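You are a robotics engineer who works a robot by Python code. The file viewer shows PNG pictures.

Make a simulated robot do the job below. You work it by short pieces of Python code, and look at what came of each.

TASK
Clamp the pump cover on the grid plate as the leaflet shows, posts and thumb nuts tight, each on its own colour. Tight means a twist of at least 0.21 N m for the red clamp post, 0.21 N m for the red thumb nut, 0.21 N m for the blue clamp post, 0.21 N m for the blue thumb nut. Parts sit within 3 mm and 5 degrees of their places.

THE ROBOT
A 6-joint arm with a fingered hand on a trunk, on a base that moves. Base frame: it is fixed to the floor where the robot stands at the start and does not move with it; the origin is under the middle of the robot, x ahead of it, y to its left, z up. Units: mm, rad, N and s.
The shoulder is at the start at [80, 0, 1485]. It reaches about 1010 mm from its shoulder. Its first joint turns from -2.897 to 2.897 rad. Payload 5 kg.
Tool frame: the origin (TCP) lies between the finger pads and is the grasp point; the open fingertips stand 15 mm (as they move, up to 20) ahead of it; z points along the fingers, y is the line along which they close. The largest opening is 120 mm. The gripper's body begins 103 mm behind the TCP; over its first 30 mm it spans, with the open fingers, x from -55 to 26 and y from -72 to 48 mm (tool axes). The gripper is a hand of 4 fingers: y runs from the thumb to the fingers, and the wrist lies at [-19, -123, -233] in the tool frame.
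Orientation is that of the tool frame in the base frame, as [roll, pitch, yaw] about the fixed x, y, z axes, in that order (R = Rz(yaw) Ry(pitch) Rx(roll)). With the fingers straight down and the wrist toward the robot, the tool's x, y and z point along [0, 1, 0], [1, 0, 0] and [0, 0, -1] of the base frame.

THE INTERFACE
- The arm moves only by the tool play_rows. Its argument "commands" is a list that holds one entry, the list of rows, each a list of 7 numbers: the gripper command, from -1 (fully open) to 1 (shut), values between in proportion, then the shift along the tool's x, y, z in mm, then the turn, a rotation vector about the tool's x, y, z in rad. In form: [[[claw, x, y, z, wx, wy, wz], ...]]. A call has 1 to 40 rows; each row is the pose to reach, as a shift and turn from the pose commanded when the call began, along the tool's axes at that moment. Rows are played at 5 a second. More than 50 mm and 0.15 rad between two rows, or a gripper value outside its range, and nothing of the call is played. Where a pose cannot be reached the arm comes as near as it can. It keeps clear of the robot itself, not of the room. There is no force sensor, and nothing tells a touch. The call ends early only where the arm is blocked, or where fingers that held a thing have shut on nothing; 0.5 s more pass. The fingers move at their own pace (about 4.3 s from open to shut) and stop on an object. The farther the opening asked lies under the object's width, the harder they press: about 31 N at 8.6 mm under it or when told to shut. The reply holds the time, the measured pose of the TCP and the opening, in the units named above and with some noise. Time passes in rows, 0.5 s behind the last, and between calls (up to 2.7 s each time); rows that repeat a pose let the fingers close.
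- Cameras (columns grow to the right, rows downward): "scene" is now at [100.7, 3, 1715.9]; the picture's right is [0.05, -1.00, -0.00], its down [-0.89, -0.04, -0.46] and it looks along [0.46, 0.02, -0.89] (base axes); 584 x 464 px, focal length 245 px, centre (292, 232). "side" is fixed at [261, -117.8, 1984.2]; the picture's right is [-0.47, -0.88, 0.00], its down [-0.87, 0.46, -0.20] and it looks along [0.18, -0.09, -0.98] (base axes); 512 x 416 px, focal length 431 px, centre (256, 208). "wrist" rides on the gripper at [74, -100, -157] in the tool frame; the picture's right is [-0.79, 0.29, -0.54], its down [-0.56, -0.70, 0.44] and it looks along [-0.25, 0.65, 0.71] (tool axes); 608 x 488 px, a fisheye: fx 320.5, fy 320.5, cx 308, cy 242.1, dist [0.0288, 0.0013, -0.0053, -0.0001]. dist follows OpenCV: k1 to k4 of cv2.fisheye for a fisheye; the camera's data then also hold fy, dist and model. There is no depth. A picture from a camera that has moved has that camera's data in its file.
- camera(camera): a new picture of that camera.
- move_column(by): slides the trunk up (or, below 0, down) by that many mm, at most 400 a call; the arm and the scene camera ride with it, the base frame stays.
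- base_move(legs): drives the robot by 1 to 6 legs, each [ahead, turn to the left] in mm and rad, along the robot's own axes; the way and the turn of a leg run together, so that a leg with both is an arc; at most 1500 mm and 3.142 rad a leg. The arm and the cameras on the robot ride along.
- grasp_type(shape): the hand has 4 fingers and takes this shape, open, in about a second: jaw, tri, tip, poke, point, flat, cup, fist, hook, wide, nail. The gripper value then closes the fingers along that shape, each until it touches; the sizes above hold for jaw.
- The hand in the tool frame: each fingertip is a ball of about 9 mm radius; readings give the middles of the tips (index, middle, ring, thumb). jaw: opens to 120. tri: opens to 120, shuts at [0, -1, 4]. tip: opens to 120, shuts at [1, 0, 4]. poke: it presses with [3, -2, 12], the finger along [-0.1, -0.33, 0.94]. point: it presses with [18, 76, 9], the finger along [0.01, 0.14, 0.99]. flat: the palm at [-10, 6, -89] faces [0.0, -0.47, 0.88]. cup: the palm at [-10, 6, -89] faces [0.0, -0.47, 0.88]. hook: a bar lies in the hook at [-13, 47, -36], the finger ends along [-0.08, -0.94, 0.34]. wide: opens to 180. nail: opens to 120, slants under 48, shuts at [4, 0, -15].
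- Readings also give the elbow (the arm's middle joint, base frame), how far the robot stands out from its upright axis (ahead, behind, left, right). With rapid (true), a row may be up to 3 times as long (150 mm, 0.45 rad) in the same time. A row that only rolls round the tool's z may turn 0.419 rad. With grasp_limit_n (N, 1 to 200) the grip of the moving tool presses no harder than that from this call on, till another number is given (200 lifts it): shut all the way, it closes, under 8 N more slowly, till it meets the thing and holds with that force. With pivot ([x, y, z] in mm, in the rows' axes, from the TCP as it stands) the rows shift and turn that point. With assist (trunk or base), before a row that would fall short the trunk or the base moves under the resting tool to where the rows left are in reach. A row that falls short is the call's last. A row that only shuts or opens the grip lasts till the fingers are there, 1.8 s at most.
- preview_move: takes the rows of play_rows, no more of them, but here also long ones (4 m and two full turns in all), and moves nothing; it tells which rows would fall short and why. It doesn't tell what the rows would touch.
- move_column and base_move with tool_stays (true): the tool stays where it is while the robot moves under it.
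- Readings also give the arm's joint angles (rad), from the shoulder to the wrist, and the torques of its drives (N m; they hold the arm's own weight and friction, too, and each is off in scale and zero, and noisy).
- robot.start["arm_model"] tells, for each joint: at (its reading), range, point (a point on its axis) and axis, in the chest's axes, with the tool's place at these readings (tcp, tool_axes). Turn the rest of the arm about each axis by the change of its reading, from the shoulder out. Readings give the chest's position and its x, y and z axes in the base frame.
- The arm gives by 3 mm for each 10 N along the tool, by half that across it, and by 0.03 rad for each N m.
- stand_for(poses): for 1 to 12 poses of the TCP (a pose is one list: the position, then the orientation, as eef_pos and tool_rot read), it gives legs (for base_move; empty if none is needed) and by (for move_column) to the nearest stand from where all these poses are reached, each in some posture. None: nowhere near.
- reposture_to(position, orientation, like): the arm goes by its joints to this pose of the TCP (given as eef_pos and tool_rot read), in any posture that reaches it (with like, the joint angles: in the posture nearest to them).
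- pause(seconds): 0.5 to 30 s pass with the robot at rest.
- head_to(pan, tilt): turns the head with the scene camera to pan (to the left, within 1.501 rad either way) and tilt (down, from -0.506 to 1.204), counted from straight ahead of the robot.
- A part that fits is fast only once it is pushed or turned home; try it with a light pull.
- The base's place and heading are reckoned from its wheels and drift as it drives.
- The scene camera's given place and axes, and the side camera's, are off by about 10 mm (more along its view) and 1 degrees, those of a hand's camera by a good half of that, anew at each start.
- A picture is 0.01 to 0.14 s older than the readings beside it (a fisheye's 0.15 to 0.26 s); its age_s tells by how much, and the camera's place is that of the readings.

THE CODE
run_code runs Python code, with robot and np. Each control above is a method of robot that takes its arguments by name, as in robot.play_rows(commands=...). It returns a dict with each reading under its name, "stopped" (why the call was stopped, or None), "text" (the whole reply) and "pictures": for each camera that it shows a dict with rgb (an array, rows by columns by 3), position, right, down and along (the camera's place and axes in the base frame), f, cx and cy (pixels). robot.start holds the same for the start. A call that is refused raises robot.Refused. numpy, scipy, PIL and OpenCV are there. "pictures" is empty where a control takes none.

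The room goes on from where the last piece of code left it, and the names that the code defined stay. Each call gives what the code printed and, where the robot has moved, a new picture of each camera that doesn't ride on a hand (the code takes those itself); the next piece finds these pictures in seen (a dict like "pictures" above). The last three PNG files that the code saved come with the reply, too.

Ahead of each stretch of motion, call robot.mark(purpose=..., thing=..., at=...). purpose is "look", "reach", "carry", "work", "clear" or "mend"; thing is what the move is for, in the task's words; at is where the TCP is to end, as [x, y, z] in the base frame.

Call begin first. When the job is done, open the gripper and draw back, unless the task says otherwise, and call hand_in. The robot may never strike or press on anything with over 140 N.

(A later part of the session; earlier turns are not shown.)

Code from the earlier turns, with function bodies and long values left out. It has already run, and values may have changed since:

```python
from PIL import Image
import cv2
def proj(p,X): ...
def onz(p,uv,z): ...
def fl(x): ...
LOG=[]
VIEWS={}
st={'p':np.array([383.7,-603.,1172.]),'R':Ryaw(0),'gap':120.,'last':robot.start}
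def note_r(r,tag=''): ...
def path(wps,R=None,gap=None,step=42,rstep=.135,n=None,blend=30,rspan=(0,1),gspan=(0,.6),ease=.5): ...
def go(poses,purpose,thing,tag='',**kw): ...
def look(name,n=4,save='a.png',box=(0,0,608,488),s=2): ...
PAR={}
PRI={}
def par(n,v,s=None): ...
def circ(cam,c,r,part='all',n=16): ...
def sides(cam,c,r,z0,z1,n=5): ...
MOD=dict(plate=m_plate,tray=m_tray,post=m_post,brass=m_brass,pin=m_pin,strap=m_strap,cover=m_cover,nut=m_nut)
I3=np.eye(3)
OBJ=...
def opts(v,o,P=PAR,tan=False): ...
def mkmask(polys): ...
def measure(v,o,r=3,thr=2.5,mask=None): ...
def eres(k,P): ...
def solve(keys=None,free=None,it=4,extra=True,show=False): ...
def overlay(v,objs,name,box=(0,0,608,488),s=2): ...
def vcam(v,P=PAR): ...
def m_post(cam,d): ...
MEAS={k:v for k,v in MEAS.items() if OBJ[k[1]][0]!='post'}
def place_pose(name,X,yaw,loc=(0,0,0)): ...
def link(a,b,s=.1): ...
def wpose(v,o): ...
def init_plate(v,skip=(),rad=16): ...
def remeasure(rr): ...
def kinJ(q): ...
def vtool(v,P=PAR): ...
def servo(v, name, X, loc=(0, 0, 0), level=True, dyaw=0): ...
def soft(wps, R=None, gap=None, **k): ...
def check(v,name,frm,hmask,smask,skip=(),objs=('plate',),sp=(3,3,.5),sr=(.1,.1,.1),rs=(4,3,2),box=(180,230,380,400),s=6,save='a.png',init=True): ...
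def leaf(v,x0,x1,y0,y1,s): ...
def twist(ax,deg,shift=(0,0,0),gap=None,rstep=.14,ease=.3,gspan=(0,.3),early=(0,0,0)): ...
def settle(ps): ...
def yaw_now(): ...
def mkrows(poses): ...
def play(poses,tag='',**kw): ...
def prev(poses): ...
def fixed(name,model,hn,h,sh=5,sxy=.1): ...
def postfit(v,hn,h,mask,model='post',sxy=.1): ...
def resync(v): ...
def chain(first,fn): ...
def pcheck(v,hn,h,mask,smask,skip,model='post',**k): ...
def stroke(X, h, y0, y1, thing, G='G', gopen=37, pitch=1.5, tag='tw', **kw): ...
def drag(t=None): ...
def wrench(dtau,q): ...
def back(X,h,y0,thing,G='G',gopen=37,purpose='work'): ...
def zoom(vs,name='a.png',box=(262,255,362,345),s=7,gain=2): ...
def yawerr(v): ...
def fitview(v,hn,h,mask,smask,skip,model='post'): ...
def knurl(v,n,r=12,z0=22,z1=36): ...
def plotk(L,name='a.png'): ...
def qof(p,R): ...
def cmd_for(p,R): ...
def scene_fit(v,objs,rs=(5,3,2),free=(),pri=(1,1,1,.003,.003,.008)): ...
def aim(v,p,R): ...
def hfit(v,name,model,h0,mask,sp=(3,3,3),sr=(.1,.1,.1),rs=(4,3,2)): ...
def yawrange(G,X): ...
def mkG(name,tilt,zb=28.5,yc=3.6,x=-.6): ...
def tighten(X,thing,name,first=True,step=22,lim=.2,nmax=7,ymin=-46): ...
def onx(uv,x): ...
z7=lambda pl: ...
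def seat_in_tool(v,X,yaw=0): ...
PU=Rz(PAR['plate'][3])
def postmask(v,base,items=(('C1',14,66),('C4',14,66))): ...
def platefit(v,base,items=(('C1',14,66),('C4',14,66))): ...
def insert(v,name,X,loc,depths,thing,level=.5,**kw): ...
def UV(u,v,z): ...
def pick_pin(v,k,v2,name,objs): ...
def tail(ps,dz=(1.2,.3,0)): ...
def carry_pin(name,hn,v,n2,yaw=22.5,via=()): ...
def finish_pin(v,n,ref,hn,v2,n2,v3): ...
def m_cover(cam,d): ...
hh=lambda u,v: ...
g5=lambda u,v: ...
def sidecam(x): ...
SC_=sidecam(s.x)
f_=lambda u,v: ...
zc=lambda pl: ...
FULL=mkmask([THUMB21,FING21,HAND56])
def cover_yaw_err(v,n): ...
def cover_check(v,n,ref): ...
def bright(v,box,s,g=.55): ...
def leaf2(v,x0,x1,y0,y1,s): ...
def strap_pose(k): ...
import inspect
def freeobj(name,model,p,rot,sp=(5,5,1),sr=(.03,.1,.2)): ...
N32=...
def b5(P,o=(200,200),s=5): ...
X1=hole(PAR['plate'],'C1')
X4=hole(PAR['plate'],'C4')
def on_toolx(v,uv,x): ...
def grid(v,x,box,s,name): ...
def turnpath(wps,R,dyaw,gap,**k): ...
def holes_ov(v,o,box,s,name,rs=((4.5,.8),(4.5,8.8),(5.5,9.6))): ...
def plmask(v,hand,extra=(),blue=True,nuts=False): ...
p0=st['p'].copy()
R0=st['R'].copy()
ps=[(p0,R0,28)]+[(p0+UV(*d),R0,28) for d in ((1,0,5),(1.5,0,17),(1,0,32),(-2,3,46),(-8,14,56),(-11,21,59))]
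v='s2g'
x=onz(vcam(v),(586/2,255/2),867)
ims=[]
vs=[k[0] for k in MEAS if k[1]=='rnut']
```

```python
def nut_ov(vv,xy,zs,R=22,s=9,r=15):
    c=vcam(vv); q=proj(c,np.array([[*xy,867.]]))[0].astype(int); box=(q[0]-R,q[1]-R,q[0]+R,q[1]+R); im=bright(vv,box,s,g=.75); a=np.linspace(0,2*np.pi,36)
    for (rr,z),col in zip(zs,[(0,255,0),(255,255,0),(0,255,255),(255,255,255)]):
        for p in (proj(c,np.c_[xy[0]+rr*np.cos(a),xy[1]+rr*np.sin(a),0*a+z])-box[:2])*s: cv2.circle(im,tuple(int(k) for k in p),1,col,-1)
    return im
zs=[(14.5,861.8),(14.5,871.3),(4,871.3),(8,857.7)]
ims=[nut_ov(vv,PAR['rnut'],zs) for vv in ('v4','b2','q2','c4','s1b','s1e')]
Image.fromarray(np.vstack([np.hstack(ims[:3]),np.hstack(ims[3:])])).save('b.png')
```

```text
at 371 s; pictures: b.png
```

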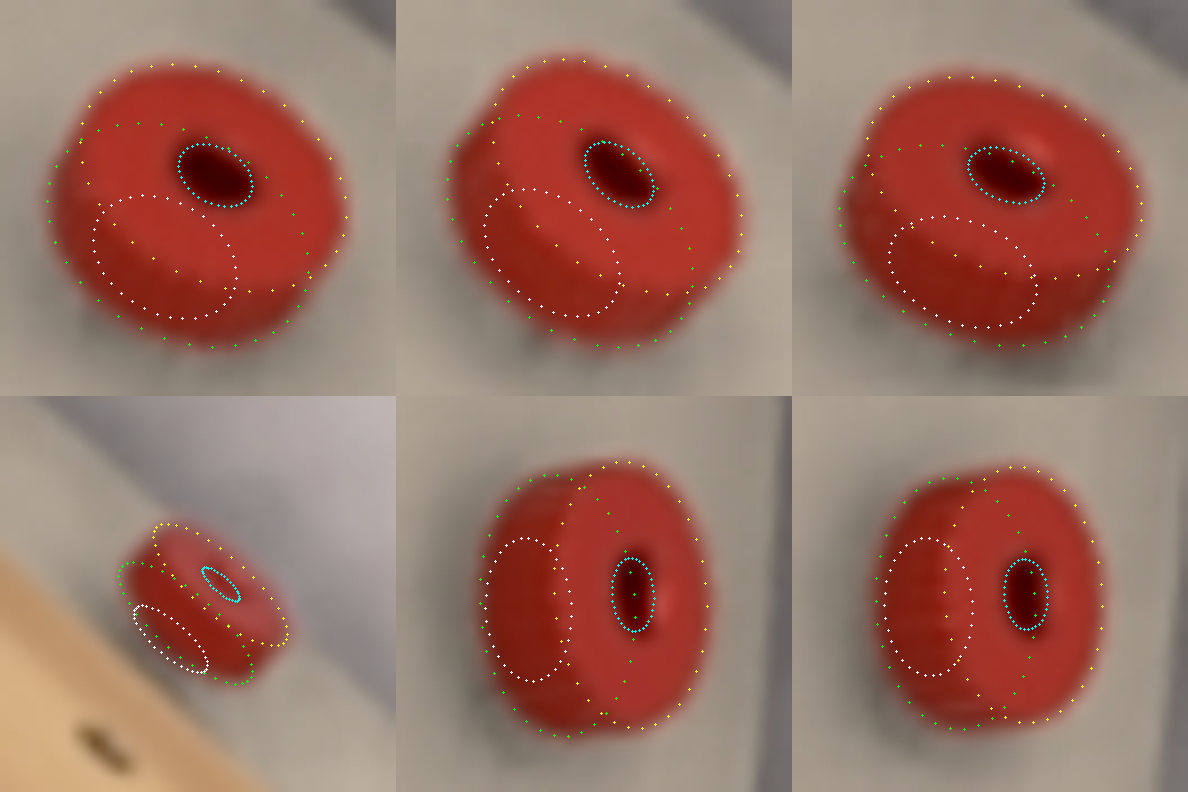

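```python
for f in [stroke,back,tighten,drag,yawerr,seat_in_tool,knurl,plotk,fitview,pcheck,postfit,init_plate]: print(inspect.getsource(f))
for l in LOG: print(l['tag'],l['t'],round(np.degrees(np.arctan2(l['cmd_R'][1,1],l['cmd_R'][0,1]))),l['finger_gap'],[l['fingertips'][i] for i in (0,1,3)],l['joint torques'][4:])
```

```text
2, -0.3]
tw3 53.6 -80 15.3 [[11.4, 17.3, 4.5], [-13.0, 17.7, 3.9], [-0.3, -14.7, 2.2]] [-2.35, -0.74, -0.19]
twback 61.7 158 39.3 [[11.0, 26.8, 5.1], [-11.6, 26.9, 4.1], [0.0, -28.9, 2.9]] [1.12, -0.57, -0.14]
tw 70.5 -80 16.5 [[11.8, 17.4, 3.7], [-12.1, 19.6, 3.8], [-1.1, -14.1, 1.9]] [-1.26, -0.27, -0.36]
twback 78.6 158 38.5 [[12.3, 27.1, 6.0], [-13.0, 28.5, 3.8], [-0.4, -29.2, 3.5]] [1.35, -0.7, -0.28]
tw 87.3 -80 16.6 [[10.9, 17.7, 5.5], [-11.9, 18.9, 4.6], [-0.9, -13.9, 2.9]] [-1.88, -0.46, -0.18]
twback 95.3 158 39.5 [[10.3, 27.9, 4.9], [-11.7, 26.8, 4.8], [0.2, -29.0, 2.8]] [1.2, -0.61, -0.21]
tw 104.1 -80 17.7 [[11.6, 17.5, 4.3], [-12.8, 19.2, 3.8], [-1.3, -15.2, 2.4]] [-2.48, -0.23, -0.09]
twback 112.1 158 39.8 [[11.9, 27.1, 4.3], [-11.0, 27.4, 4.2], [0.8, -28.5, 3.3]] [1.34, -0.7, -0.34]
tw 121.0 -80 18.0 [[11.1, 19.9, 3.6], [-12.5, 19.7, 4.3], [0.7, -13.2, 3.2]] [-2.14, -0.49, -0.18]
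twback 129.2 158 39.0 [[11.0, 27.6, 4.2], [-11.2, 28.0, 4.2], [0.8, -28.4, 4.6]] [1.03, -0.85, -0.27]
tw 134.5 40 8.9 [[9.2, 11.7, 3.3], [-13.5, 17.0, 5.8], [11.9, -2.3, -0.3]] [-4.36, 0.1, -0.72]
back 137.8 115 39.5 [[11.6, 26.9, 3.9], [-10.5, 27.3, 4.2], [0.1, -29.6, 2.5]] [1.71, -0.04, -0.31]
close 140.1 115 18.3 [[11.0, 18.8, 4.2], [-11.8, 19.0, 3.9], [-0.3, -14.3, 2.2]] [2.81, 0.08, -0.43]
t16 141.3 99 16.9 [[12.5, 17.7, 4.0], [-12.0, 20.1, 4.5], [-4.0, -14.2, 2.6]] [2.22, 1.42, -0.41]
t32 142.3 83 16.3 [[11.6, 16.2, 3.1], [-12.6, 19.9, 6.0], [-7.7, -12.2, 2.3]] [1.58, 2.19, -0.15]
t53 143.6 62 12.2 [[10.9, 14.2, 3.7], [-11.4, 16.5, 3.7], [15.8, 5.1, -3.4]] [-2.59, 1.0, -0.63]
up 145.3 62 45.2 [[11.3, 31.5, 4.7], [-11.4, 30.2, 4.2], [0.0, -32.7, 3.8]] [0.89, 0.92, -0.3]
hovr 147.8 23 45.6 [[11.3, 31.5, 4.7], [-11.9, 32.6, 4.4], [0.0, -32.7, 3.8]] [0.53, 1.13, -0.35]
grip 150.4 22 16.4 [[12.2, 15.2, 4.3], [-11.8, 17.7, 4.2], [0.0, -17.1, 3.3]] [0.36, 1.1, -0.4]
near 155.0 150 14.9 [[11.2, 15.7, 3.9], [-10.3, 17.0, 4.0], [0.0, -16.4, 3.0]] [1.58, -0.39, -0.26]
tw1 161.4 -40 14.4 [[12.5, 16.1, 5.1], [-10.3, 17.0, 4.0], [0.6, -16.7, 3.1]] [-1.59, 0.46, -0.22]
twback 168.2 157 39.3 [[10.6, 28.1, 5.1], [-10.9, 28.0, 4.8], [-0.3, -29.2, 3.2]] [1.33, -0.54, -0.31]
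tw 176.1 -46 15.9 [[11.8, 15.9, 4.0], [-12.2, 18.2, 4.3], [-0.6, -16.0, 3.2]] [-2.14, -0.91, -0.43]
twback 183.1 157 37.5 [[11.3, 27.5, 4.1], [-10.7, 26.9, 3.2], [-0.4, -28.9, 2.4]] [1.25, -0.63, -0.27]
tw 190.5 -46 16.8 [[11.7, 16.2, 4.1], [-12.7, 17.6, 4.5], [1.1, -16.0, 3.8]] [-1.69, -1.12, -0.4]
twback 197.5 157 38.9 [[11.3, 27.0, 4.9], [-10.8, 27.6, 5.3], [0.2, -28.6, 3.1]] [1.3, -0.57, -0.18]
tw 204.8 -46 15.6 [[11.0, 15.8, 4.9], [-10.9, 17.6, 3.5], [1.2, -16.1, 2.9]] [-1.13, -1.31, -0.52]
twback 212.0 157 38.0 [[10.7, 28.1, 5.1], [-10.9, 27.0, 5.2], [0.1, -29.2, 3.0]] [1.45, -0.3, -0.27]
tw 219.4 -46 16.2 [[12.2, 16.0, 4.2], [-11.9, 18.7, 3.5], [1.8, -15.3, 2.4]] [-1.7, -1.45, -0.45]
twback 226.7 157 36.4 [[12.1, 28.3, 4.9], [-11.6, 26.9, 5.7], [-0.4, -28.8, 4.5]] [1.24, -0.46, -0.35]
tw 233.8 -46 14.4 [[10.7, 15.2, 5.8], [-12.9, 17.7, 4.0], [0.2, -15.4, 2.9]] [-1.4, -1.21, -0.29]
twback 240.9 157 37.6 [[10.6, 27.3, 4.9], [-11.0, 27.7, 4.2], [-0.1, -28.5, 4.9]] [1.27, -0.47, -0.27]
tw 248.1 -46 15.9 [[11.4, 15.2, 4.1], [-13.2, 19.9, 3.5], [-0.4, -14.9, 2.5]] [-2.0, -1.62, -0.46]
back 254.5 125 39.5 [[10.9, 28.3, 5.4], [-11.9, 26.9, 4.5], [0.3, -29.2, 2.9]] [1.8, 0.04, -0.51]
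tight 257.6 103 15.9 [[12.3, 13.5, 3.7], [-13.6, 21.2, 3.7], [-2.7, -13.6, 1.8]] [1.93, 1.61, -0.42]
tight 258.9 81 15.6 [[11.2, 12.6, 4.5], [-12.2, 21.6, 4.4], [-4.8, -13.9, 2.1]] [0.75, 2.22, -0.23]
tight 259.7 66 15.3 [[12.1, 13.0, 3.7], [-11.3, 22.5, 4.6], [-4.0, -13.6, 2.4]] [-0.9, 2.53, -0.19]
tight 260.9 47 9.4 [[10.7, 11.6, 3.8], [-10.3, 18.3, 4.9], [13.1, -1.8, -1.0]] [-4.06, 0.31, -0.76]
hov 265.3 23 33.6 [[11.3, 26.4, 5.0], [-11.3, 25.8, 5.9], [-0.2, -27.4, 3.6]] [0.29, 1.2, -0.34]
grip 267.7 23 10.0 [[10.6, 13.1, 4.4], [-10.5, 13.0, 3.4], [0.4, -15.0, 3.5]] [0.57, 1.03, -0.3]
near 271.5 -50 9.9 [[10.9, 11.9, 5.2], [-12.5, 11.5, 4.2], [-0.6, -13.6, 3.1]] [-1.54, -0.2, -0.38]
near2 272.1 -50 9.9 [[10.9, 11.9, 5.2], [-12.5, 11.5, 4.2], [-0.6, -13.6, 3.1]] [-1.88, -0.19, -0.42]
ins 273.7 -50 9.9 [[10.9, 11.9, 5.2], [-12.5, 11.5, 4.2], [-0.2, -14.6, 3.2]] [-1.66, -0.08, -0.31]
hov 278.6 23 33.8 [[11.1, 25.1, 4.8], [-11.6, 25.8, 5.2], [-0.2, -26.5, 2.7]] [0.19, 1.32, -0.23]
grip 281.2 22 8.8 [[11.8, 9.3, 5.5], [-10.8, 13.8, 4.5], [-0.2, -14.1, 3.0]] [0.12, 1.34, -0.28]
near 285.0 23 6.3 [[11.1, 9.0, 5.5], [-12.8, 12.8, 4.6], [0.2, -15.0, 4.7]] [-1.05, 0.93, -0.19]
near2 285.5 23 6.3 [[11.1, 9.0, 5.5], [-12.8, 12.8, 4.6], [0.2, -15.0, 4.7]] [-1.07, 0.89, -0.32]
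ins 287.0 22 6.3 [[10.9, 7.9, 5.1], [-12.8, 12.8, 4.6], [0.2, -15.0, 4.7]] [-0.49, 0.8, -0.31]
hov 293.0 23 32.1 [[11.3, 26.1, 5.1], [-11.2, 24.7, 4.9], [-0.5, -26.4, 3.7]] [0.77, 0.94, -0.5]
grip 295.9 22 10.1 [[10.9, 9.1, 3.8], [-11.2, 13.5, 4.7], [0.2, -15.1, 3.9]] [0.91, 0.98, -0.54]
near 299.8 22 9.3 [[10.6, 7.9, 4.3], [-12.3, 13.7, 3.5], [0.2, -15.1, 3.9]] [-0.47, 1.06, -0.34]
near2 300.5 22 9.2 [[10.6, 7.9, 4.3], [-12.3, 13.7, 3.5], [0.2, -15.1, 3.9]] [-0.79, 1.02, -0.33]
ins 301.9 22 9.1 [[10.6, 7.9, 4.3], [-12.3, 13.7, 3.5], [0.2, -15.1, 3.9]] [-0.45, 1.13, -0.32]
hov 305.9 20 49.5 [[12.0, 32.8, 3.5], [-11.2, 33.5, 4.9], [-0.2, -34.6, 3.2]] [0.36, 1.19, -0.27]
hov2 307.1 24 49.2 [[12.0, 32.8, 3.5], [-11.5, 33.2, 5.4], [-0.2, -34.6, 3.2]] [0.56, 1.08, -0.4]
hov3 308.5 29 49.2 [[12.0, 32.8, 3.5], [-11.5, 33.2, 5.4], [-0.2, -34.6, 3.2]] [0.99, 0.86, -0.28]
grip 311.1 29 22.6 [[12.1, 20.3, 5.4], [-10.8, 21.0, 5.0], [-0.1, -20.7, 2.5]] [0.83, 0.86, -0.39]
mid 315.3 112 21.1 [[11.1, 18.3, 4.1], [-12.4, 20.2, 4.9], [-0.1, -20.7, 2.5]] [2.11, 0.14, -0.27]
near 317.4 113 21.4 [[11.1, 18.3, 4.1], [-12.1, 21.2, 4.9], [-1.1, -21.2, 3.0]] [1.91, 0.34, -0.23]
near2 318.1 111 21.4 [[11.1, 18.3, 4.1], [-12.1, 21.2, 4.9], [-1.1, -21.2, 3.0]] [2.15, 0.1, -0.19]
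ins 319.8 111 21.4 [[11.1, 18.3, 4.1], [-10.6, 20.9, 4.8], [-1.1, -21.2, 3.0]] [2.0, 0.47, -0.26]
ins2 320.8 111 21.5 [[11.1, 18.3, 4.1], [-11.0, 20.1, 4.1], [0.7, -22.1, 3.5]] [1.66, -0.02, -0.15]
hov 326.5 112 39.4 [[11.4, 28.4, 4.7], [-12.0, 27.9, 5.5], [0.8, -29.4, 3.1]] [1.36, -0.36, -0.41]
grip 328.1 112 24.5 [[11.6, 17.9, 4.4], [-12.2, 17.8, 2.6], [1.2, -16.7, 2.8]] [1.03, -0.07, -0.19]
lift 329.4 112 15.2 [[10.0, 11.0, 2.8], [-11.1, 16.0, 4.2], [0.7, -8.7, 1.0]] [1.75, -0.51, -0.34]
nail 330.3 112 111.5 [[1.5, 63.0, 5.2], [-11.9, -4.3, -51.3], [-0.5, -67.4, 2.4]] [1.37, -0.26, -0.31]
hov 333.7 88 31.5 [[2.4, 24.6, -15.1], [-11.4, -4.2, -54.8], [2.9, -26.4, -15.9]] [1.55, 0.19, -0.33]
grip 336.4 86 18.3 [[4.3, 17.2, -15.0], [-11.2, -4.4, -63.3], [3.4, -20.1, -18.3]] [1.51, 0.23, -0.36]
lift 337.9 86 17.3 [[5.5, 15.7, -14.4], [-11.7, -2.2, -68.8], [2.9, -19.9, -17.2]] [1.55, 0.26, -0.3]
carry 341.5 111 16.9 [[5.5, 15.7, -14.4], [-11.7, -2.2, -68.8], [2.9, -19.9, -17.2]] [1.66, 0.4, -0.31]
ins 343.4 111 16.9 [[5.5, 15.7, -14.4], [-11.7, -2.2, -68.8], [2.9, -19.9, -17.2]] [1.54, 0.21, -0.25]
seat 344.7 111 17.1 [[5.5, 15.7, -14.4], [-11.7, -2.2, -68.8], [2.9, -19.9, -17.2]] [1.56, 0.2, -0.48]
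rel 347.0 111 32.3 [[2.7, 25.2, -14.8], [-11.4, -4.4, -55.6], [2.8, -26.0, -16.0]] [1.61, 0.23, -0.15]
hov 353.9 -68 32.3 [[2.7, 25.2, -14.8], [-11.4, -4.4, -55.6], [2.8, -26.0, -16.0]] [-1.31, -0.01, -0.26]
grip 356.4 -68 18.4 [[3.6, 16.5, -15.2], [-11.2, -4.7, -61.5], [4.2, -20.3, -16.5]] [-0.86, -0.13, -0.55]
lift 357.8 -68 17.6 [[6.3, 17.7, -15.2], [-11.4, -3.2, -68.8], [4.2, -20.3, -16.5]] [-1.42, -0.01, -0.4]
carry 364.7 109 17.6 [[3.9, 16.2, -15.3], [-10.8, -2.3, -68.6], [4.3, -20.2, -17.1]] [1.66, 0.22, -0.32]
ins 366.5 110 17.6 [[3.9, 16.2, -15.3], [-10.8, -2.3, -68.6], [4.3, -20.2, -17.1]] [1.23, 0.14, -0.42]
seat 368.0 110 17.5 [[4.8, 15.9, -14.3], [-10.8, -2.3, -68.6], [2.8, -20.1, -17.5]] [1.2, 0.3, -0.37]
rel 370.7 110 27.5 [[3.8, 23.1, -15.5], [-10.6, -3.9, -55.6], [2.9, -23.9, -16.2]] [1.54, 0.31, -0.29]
at 371 s; pictures: none, as the robot has not moved
```

```python
PAR['bnut']=np.array([254.4,249.2]); TB=857.7
mkG('GN',0.0,zb=11.8,yc=0.0,x=-.2); print(PAR['GN'])
for y in (60,77,90,100,110):
    print(y,qof(*place_pose('GN',np.r_[PAR['bnut'],TB],y)))
for h in (51,56,62,68): print(h,yawrange('GN',X4+[0,0,h]),yawrange('GN',X1+[0,0,h]))
```

```text
[-0.2    0.    11.8   -0.005  0.     0.   ]
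60 (array([ 0.467,  0.417,  0.   ,  1.06 , -0.247, -0.87 ,  0.425]), True)
77 (array([ 0.536,  0.42 ,  0.   ,  1.055,  0.04 , -0.83 , -0.059]), True)
90 (array([ 0.585,  0.451,  0.   ,  1.005,  0.259, -0.853, -0.428]), True)
100 (array([ 0.618,  0.492,  0.   ,  0.936,  0.403, -0.894, -0.693]), True)
110 (array([ 0.645,  0.55 ,  0.   ,  0.836,  0.521, -0.946, -0.941]), True)
51 (-60, 175, 48) (-40, 145, 38)
56 (-60, 170, 47) (-35, 145, 37)
62 (-55, 165, 45) (-35, 145, 37)
68 (-55, 160, 44) (-35, 140, 36)
at 371 s; pictures: none, as the robot has not moved
```

```python
p,R=cmd_for(*place_pose('GN',np.r_[PAR['bnut'],TB+3.7+25],108))
robot.mark(purpose='reach',thing='blue thumb nut',at=fl(np.round(p,1)))
r=robot.grasp_type(shape='tri'); st['gap']=120; note_r(r,'tri')
ps=tail(path([UV(365,-60,968),p+UV(3,-25,12),p],R,44,n=13,blend=60,gspan=(0,.2)))
r=go(ps,'reach','blue thumb nut','hov')
v='n1'; look(v)
```

```text
tri t 371.6 pos [433.2  -7.  971.6] err [0.424 0.267 0.701] rerr [ 0. -4.  3.] gap 113.5 stop None
    tips [[10.2, 65.5, 4.8], [-11.1, 60.8, 6.6], [-33.7, -8.2, -64.5], [1.2, -66.3, 3.0]] tq [-0.77, 15.21, 2.11, 7.49, 1.71, 0.3, -0.45]
hov t 375.2 pos [255.  249.8 896.7] err [-0.199 -0.015 -0.346] rerr [-2. -0. -0.] gap 44.4 stop None
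    tips [[10.5, 30.3, 4.9], [-12.1, 30.5, 4.6], [-33.7, -8.2, -64.5], [-0.2, -32.7, 3.1]] tq [-0.66, 18.84, 2.05, 10.44, 1.03, 0.59, -0.35]
n1 cam in read [  73.553  -99.643 -159.222] [-0.609  0.84   2.453] in cmd [  73.702  -99.28  -159.092] [-0.608  0.838  2.454]
at 375 s; pictures: scene, side, a.png
```

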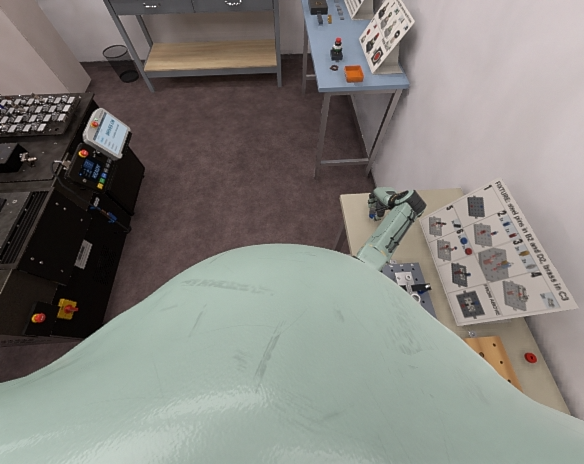

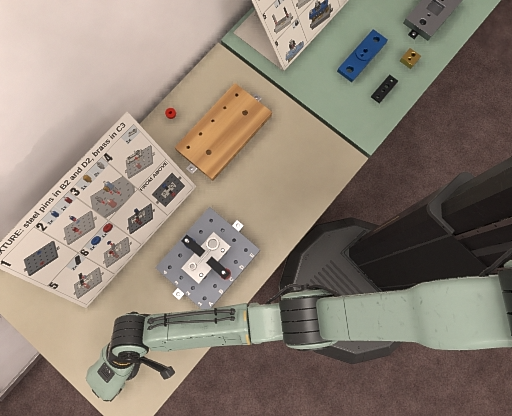

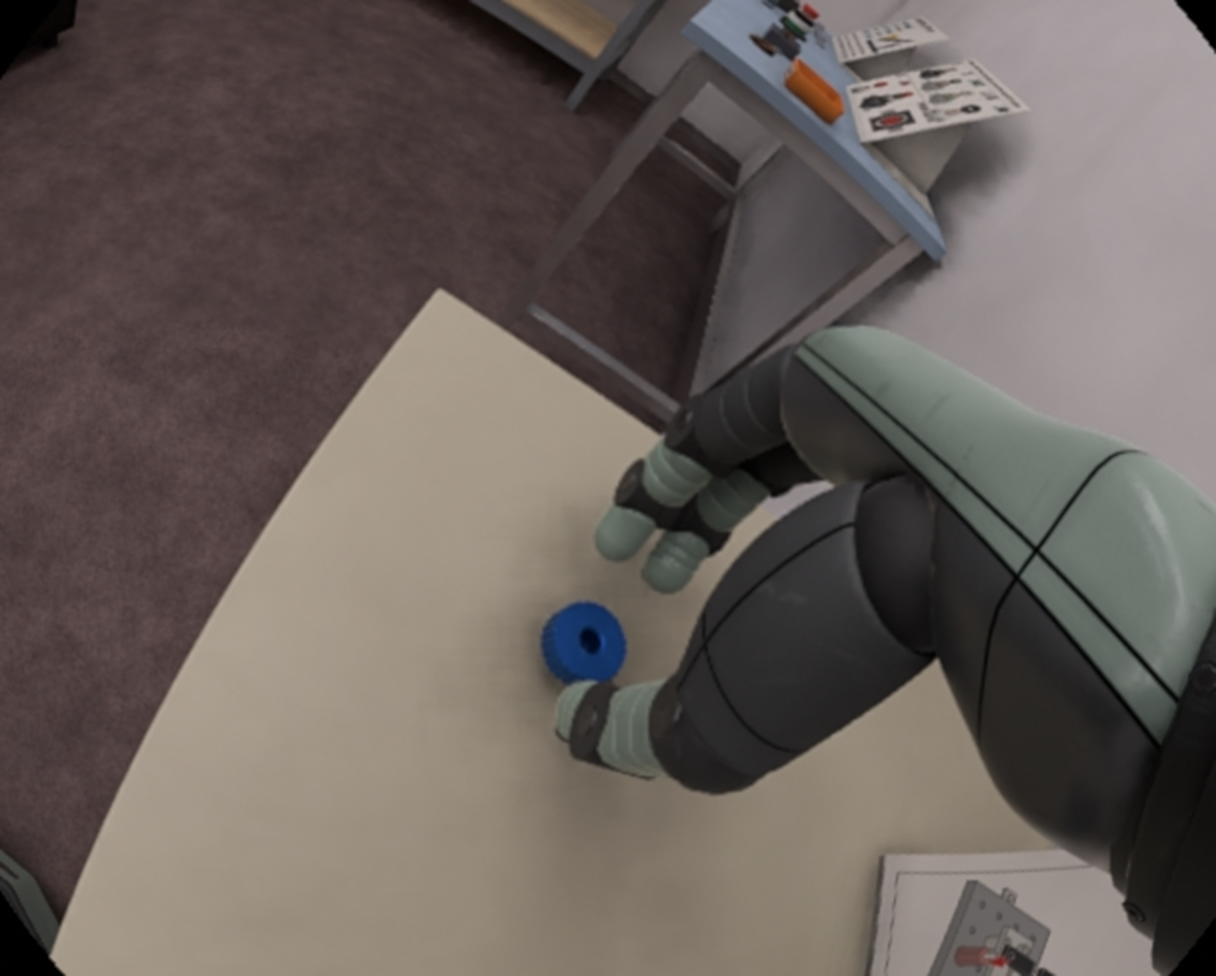

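```python
MT=mkmask([[(548,720),(565,682),(660,676),(700,600),(900,600),(900,800),(560,800)]])
vtool(v); print(vtool(v)[0]-VIEWS[v]['cmd_p'])
for rr in (4,3,2): measure(v,'bnut',rr,mask=MT); solve([(v,'bnut')],['bnut'],extra=False)
print(PAR['bnut'],np.median(np.abs(eres((v,'bnut'),PAR)))*.4)
Image.fromarray(nut_ov(v,PAR['bnut'],zs,R=32,s=14)).save('b.png')
keep={k:PAR[k].copy() for k in ('bnut','table','D_nut')}
solve([(vv,'bnut') for vv in ('s1i','s1j','s1k','s1l','s2d','s2e','s2f','s2g','n1')],['bnut','table','D_nut'],extra=False,show=True)
for k in keep: PAR[k]=keep[k]
```

```text
[-0.912 -0.633 -1.498]
[255.049 250.125] 0.2632118198406143
med res px 0.20547638845505733
  D_nut [14.094 10.363] +- [0.081 0.186]
  bnut [254.231 249.671] +- [0.078 0.201]
  table [861.103] +- [0.181]
at 375 s; pictures: b.png
```

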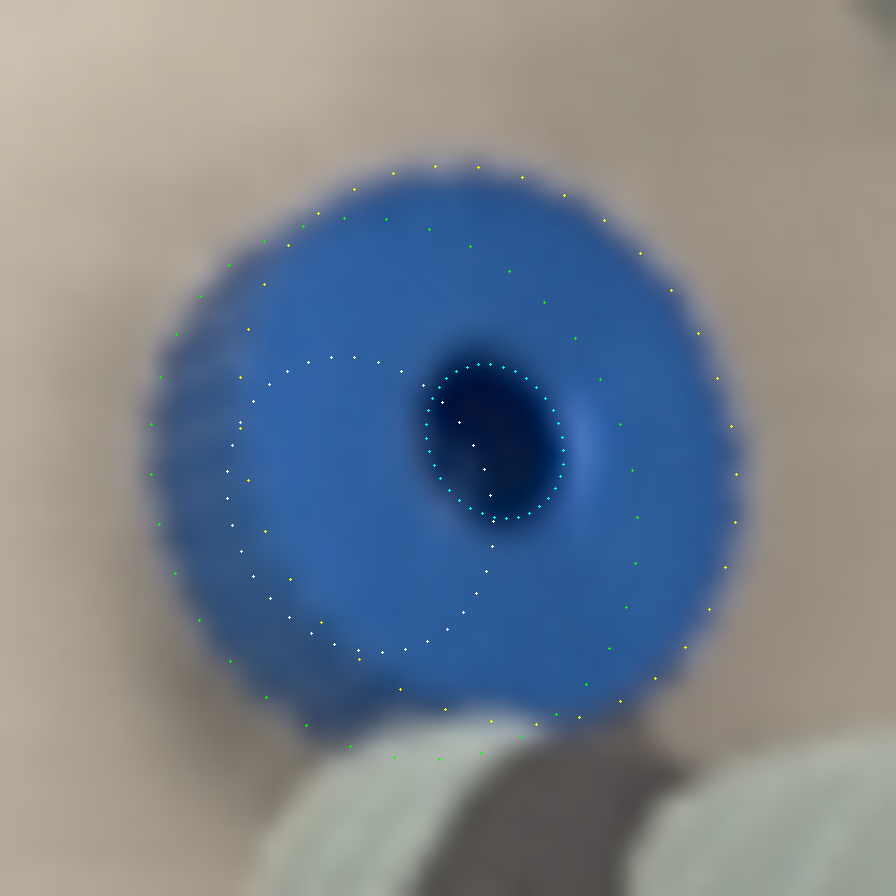

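```python
PAR['bnut']=np.array([254.7,249.9])
mkG('GN',0.0,zb=14.7,yc=1.2,x=-.3)
pc,Rc=aim(v,*place_pose('GN',np.r_[PAR['bnut'],TB],108)); print(pc)
ps=soft([pc],Rc,41,n=3)+[(pc,Rc,0)]
r=go(ps,'reach','blue thumb nut','grip',grasp_limit_n=6)
v='n2'; look(v,box=(220,220,400,400),s=6)
```

```text
[255.767 249.322 873.9  ]
grip t 378.0 pos [255.1 248.6 876.1] err [-0.667 -0.722  2.2  ] rerr [-3. -0.  2.] gap 21.5 stop None
    tips [[12.1, 17.5, 4.4], [-11.4, 19.9, 5.2], [-33.8, -8.0, -72.7], [-0.2, -22.9, 4.2]] tq [-0.71, 18.62, 1.77, 7.74, 1.01, 0.58, -0.44]
n2 cam in read [  73.545  -99.956 -157.121] [-0.611  0.839  2.453] in cmd [  74.059 -100.087 -159.703] [-0.608  0.836  2.452]
at 378 s; pictures: scene, side, a.png
```

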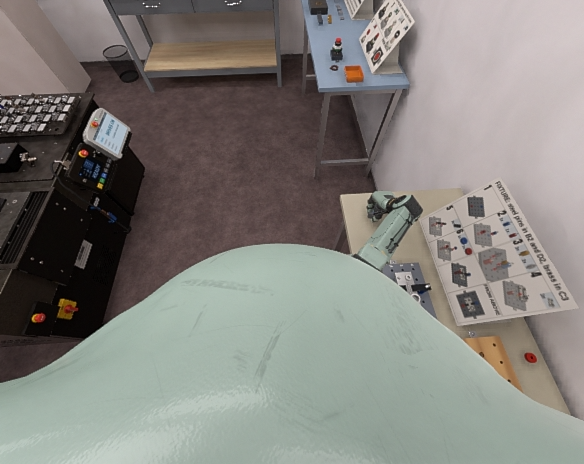

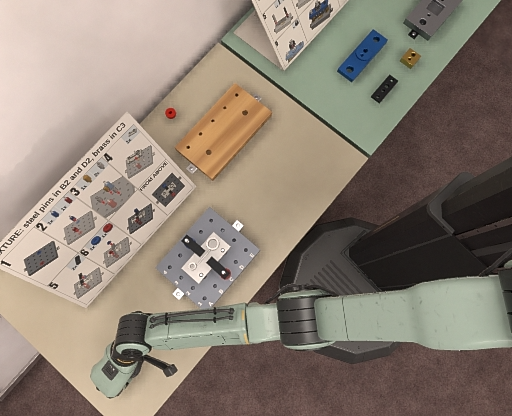

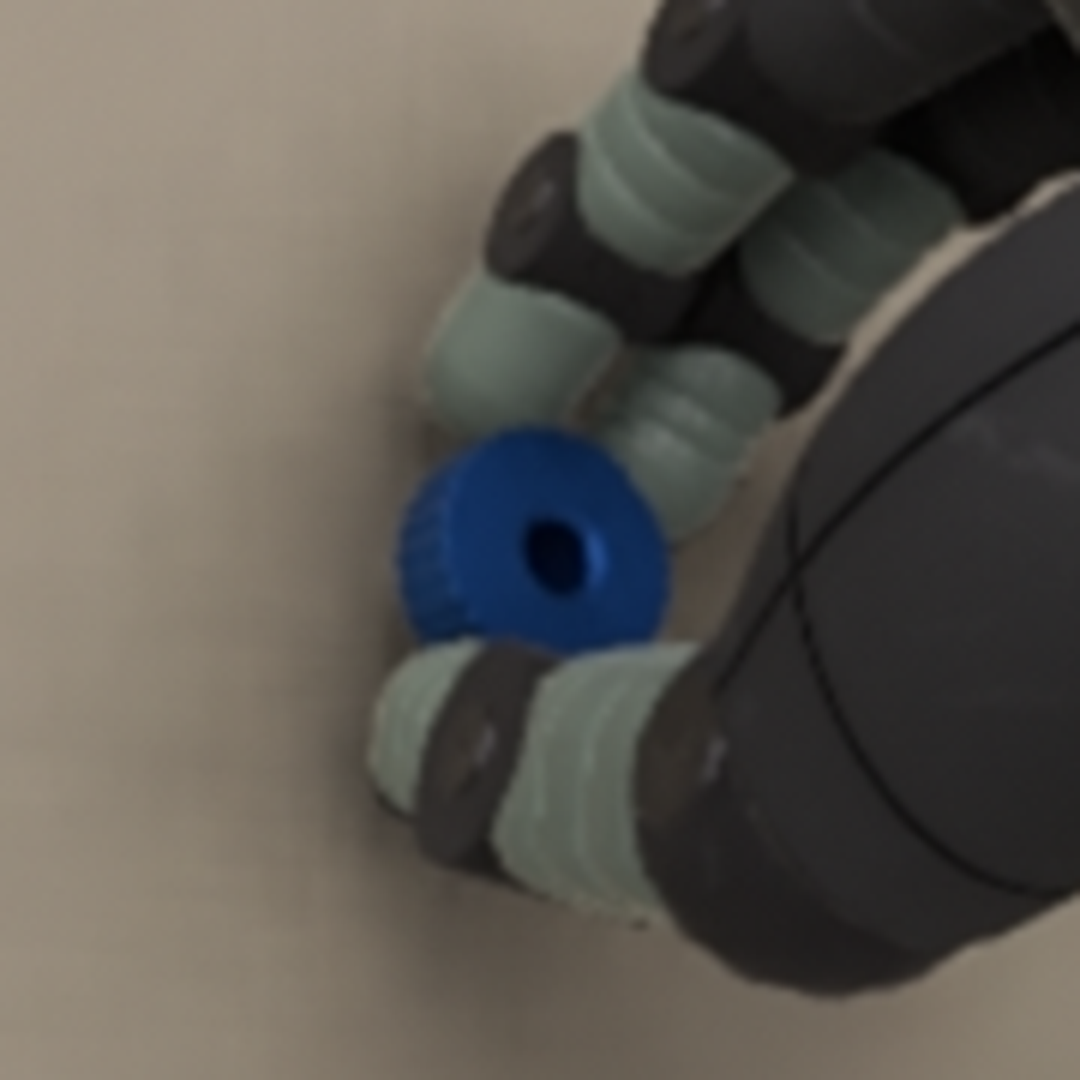

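```python
PAR['D_nut']=np.array([14.3,9.9]); PAR['table']=np.array([861.5])
MOD['nut_h']=lambda cam,d:[circ(cam,(0,0,0),d[0],'near',40),circ(cam,(0,0,d[1]),d[0],'far',48),circ(cam,(0,0,d[1]),d[0],'near',30),circ(cam,(0,0,d[1]-.3),4.4,'all',20)]+sides(cam,(0,0),d[0],0,d[1],3)
def b6(P,o=(220,220),s=6): return b5(P,o,s)
MN=mkmask([b6([(360,760),(380,680),(430,642),(500,635),(560,650),(690,638),(720,620),(790,470),(1080,470),(1080,1080),(400,1080)])])
pt,Rt=vtool(v); h0=np.r_[Rt.T@(np.r_[PAR['bnut'],861.5]-pt),0,0,0]; print(pt,h0)
hfit(v,'hn','nut_h',h0,MN,sp=(2,2,.3),sr=(.05,.05,.001),rs=(3,2,1.5))
overlay(v,['hn'],'a.png',(270,275,350,345),12)
p0=st['p'].copy()
ps=[(p0+[0,0,d],st['R'],0) for d in (5,13,21,26,27)]
r=go(ps,'carry','blue thumb nut','lift')
v='n3'; look(v,save=None)
hfit(v,'hn','nut_h',PAR['hn'].copy(),MN,sp=(1,1,.5),sr=(.05,.05,.001),rs=(3,2,1.5))
overlay(v,['hn'],'b.png',(270,275,350,345),12)
```

```text
[254.555 247.741 873.95 ] [-0.861  2.027 12.444  0.     0.     0.   ]
hn [-1.594  1.083 12.269 -0.054 -0.029  0.   ] world [255.69  249.229 861.673] [-0.039 -0.042  0.998] res 0.2816866875694383
lift t 379.5 pos [255.8 249.1 901.2] err [ 0.033 -0.222  0.3  ] rerr [-1.  0.  2.] gap 21.6 stop None
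    tips [[12.1, 19.3, 4.7], [-11.4, 19.9, 5.2], [-32.9, -6.4, -73.2], [0.2, -21.5, 3.3]] tq [-0.28, 18.85, 2.01, 8.45, 1.07, 0.48, -0.28]
n3 cam in read [  75.039  -99.65  -159.935] [-0.607  0.837  2.453] in cmd [  74.726  -99.869 -160.401] [-0.604  0.836  2.452]
hn [-1.082  1.106 12.03   0.013 -0.046  0.   ] world [254.998 249.423 888.216] [ 0.032 -0.037  0.999] res 0.33828083217928784
at 379 s; pictures: scene, side, a.png, b.png
```

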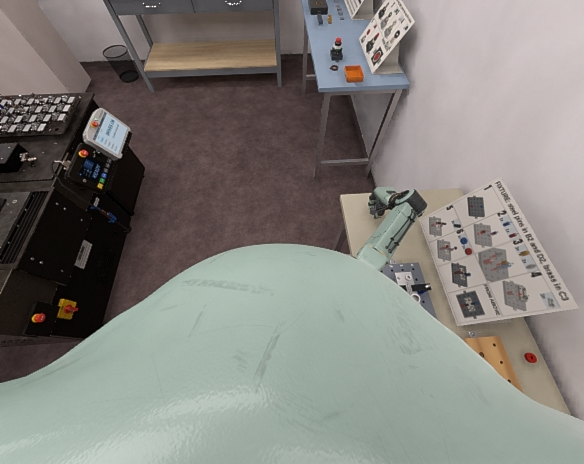

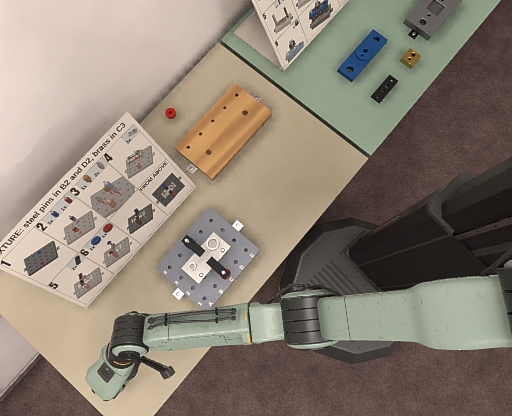

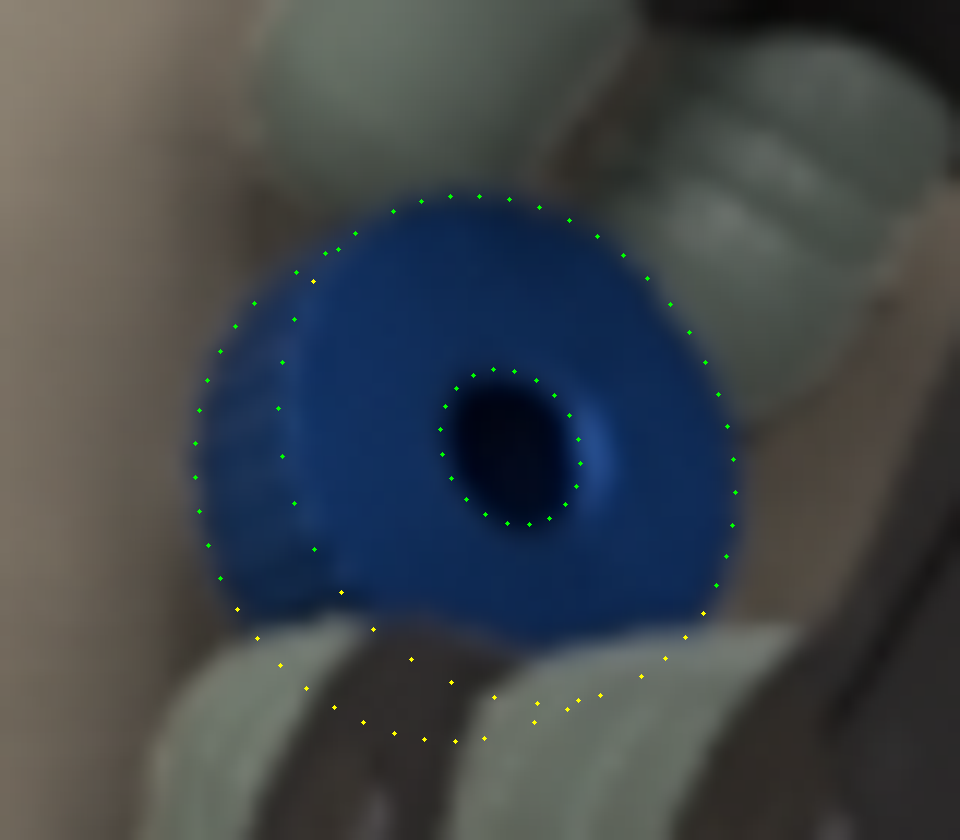

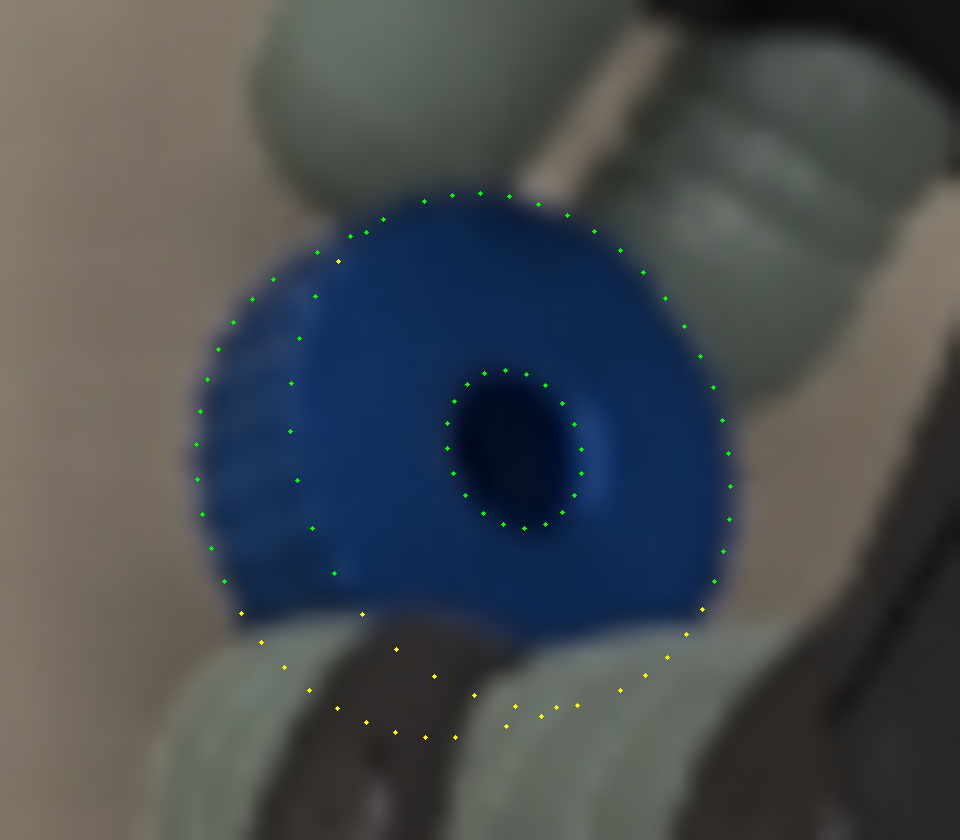

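```python
h0=PAR['hn'].copy(); h0[3:5]=0
hfit(v,'hn','nut_h',h0,MN,sp=(1,1,.5),sr=(.005,.005,.001),rs=(2,1.5))
p,R=cmd_for(*place_pose('hn',X4+[0,0,66.7+3.8+7],152)); print(p,qof(p,R))
ps=tail(path([UV(335,110,945),UV(400,-100,975),p+UV(-5,20,5),p],R,0,blend=50))
print(len(ps))
r=go(ps,'carry','blue thumb nut','carry')
v='n4'; look(v)
```

```text
hn [-0.928  0.559 11.539  0.    -0.003  0.   ] world [255.023 248.856 888.708] [ 0.006 -0.001  1.   ] res 0.35186613663705724
[467.368 -18.668 966.885] (array([ 1.231,  0.539,  0.   ,  1.147,  0.607, -1.944, -1.898]), True)
14
carry t 382.5 pos [467.7 -18.4 964.7] err [0.332 0.268 0.815] rerr [ 3. -2.  0.] gap 23.3 stop None
    tips [[11.7, 17.8, 3.6], [-12.5, 19.1, 3.8], [-33.1, -5.1, -78.1], [0.8, -22.7, 3.1]] tq [0.08, 17.09, 3.0, 8.96, 1.32, -0.37, -0.25]
n4 cam in read [  74.208 -100.416 -156.689] [-0.604  0.842  2.453] in cmd [  74.341 -100.492 -157.314] [-0.608  0.839  2.451]
at 383 s; pictures: scene, side, a.png
```

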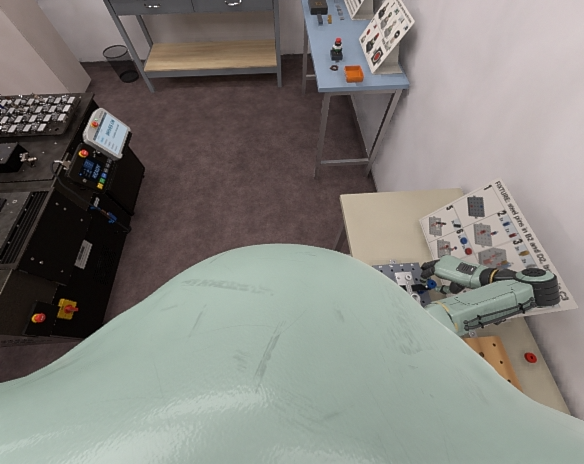

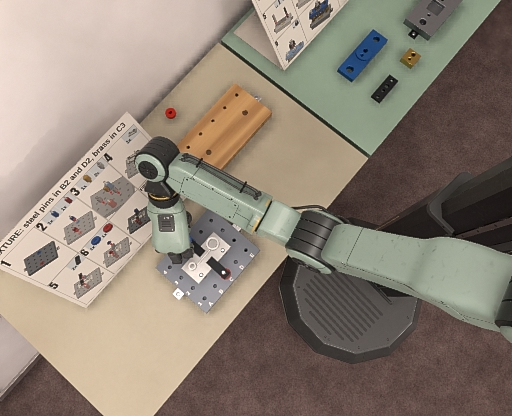

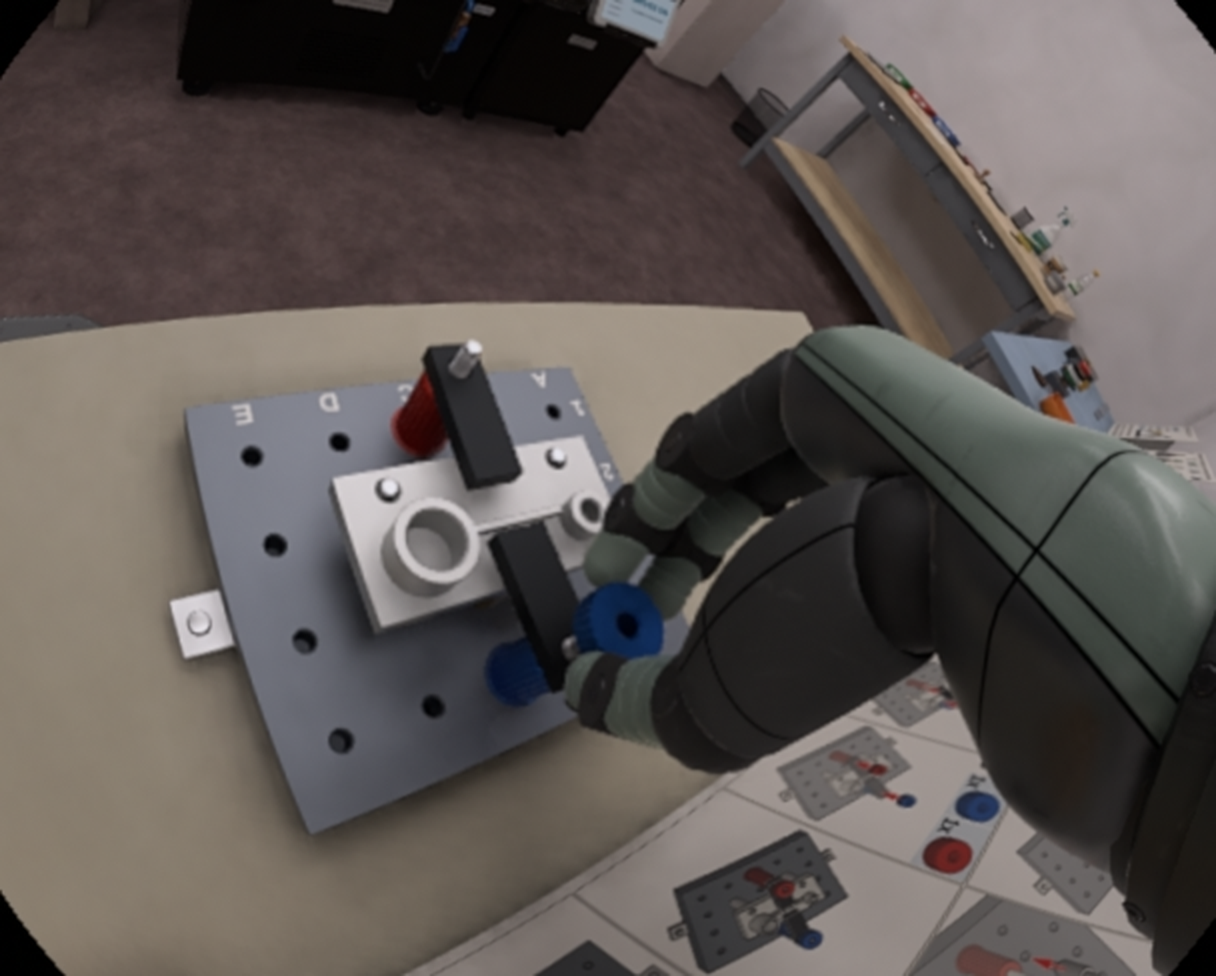

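```python
HT=mkmask([[(578,570),(605,490),(660,420),(780,345),(820,315),(1216,400),(1216,976),(1120,976),(1090,880),(930,730),(920,690),(740,785),(660,760),(570,725),(555,680),(570,610)]])
plmask(v,HT); scene_fit(v,['plate'])
hfit(v,'hn','nut_h',PAR['hn'].copy(),MN,sp=(1,1,.4),sr=(.02,.02,.001),rs=(2,1.5))
overlay(v,['plate','wC4','wC1','sr','sb','hn'],'a.png',(80,160,360,430),4)
overlay(v,['hn','wC4'],'b.png',(235,275,350,360),10)
print(PU.T@(wpose(v,'hn')[0]-X4))
```

```text
n4 d [-0.165  0.294  0.497 -0.001  0.     0.001] true-cmd [-0.73  -0.292 -1.304] [-0.001  0.001 -0.   ] res {'plate': 0.16}
hn [-1.108  0.591 11.07   0.001 -0.001  0.   ] world [466.68  -17.716 951.51 ] [-0.002  0.002  1.   ] res 0.2945570392968981
[ 0.333  0.043 75.596]
at 383 s; pictures: a.png, b.png
```

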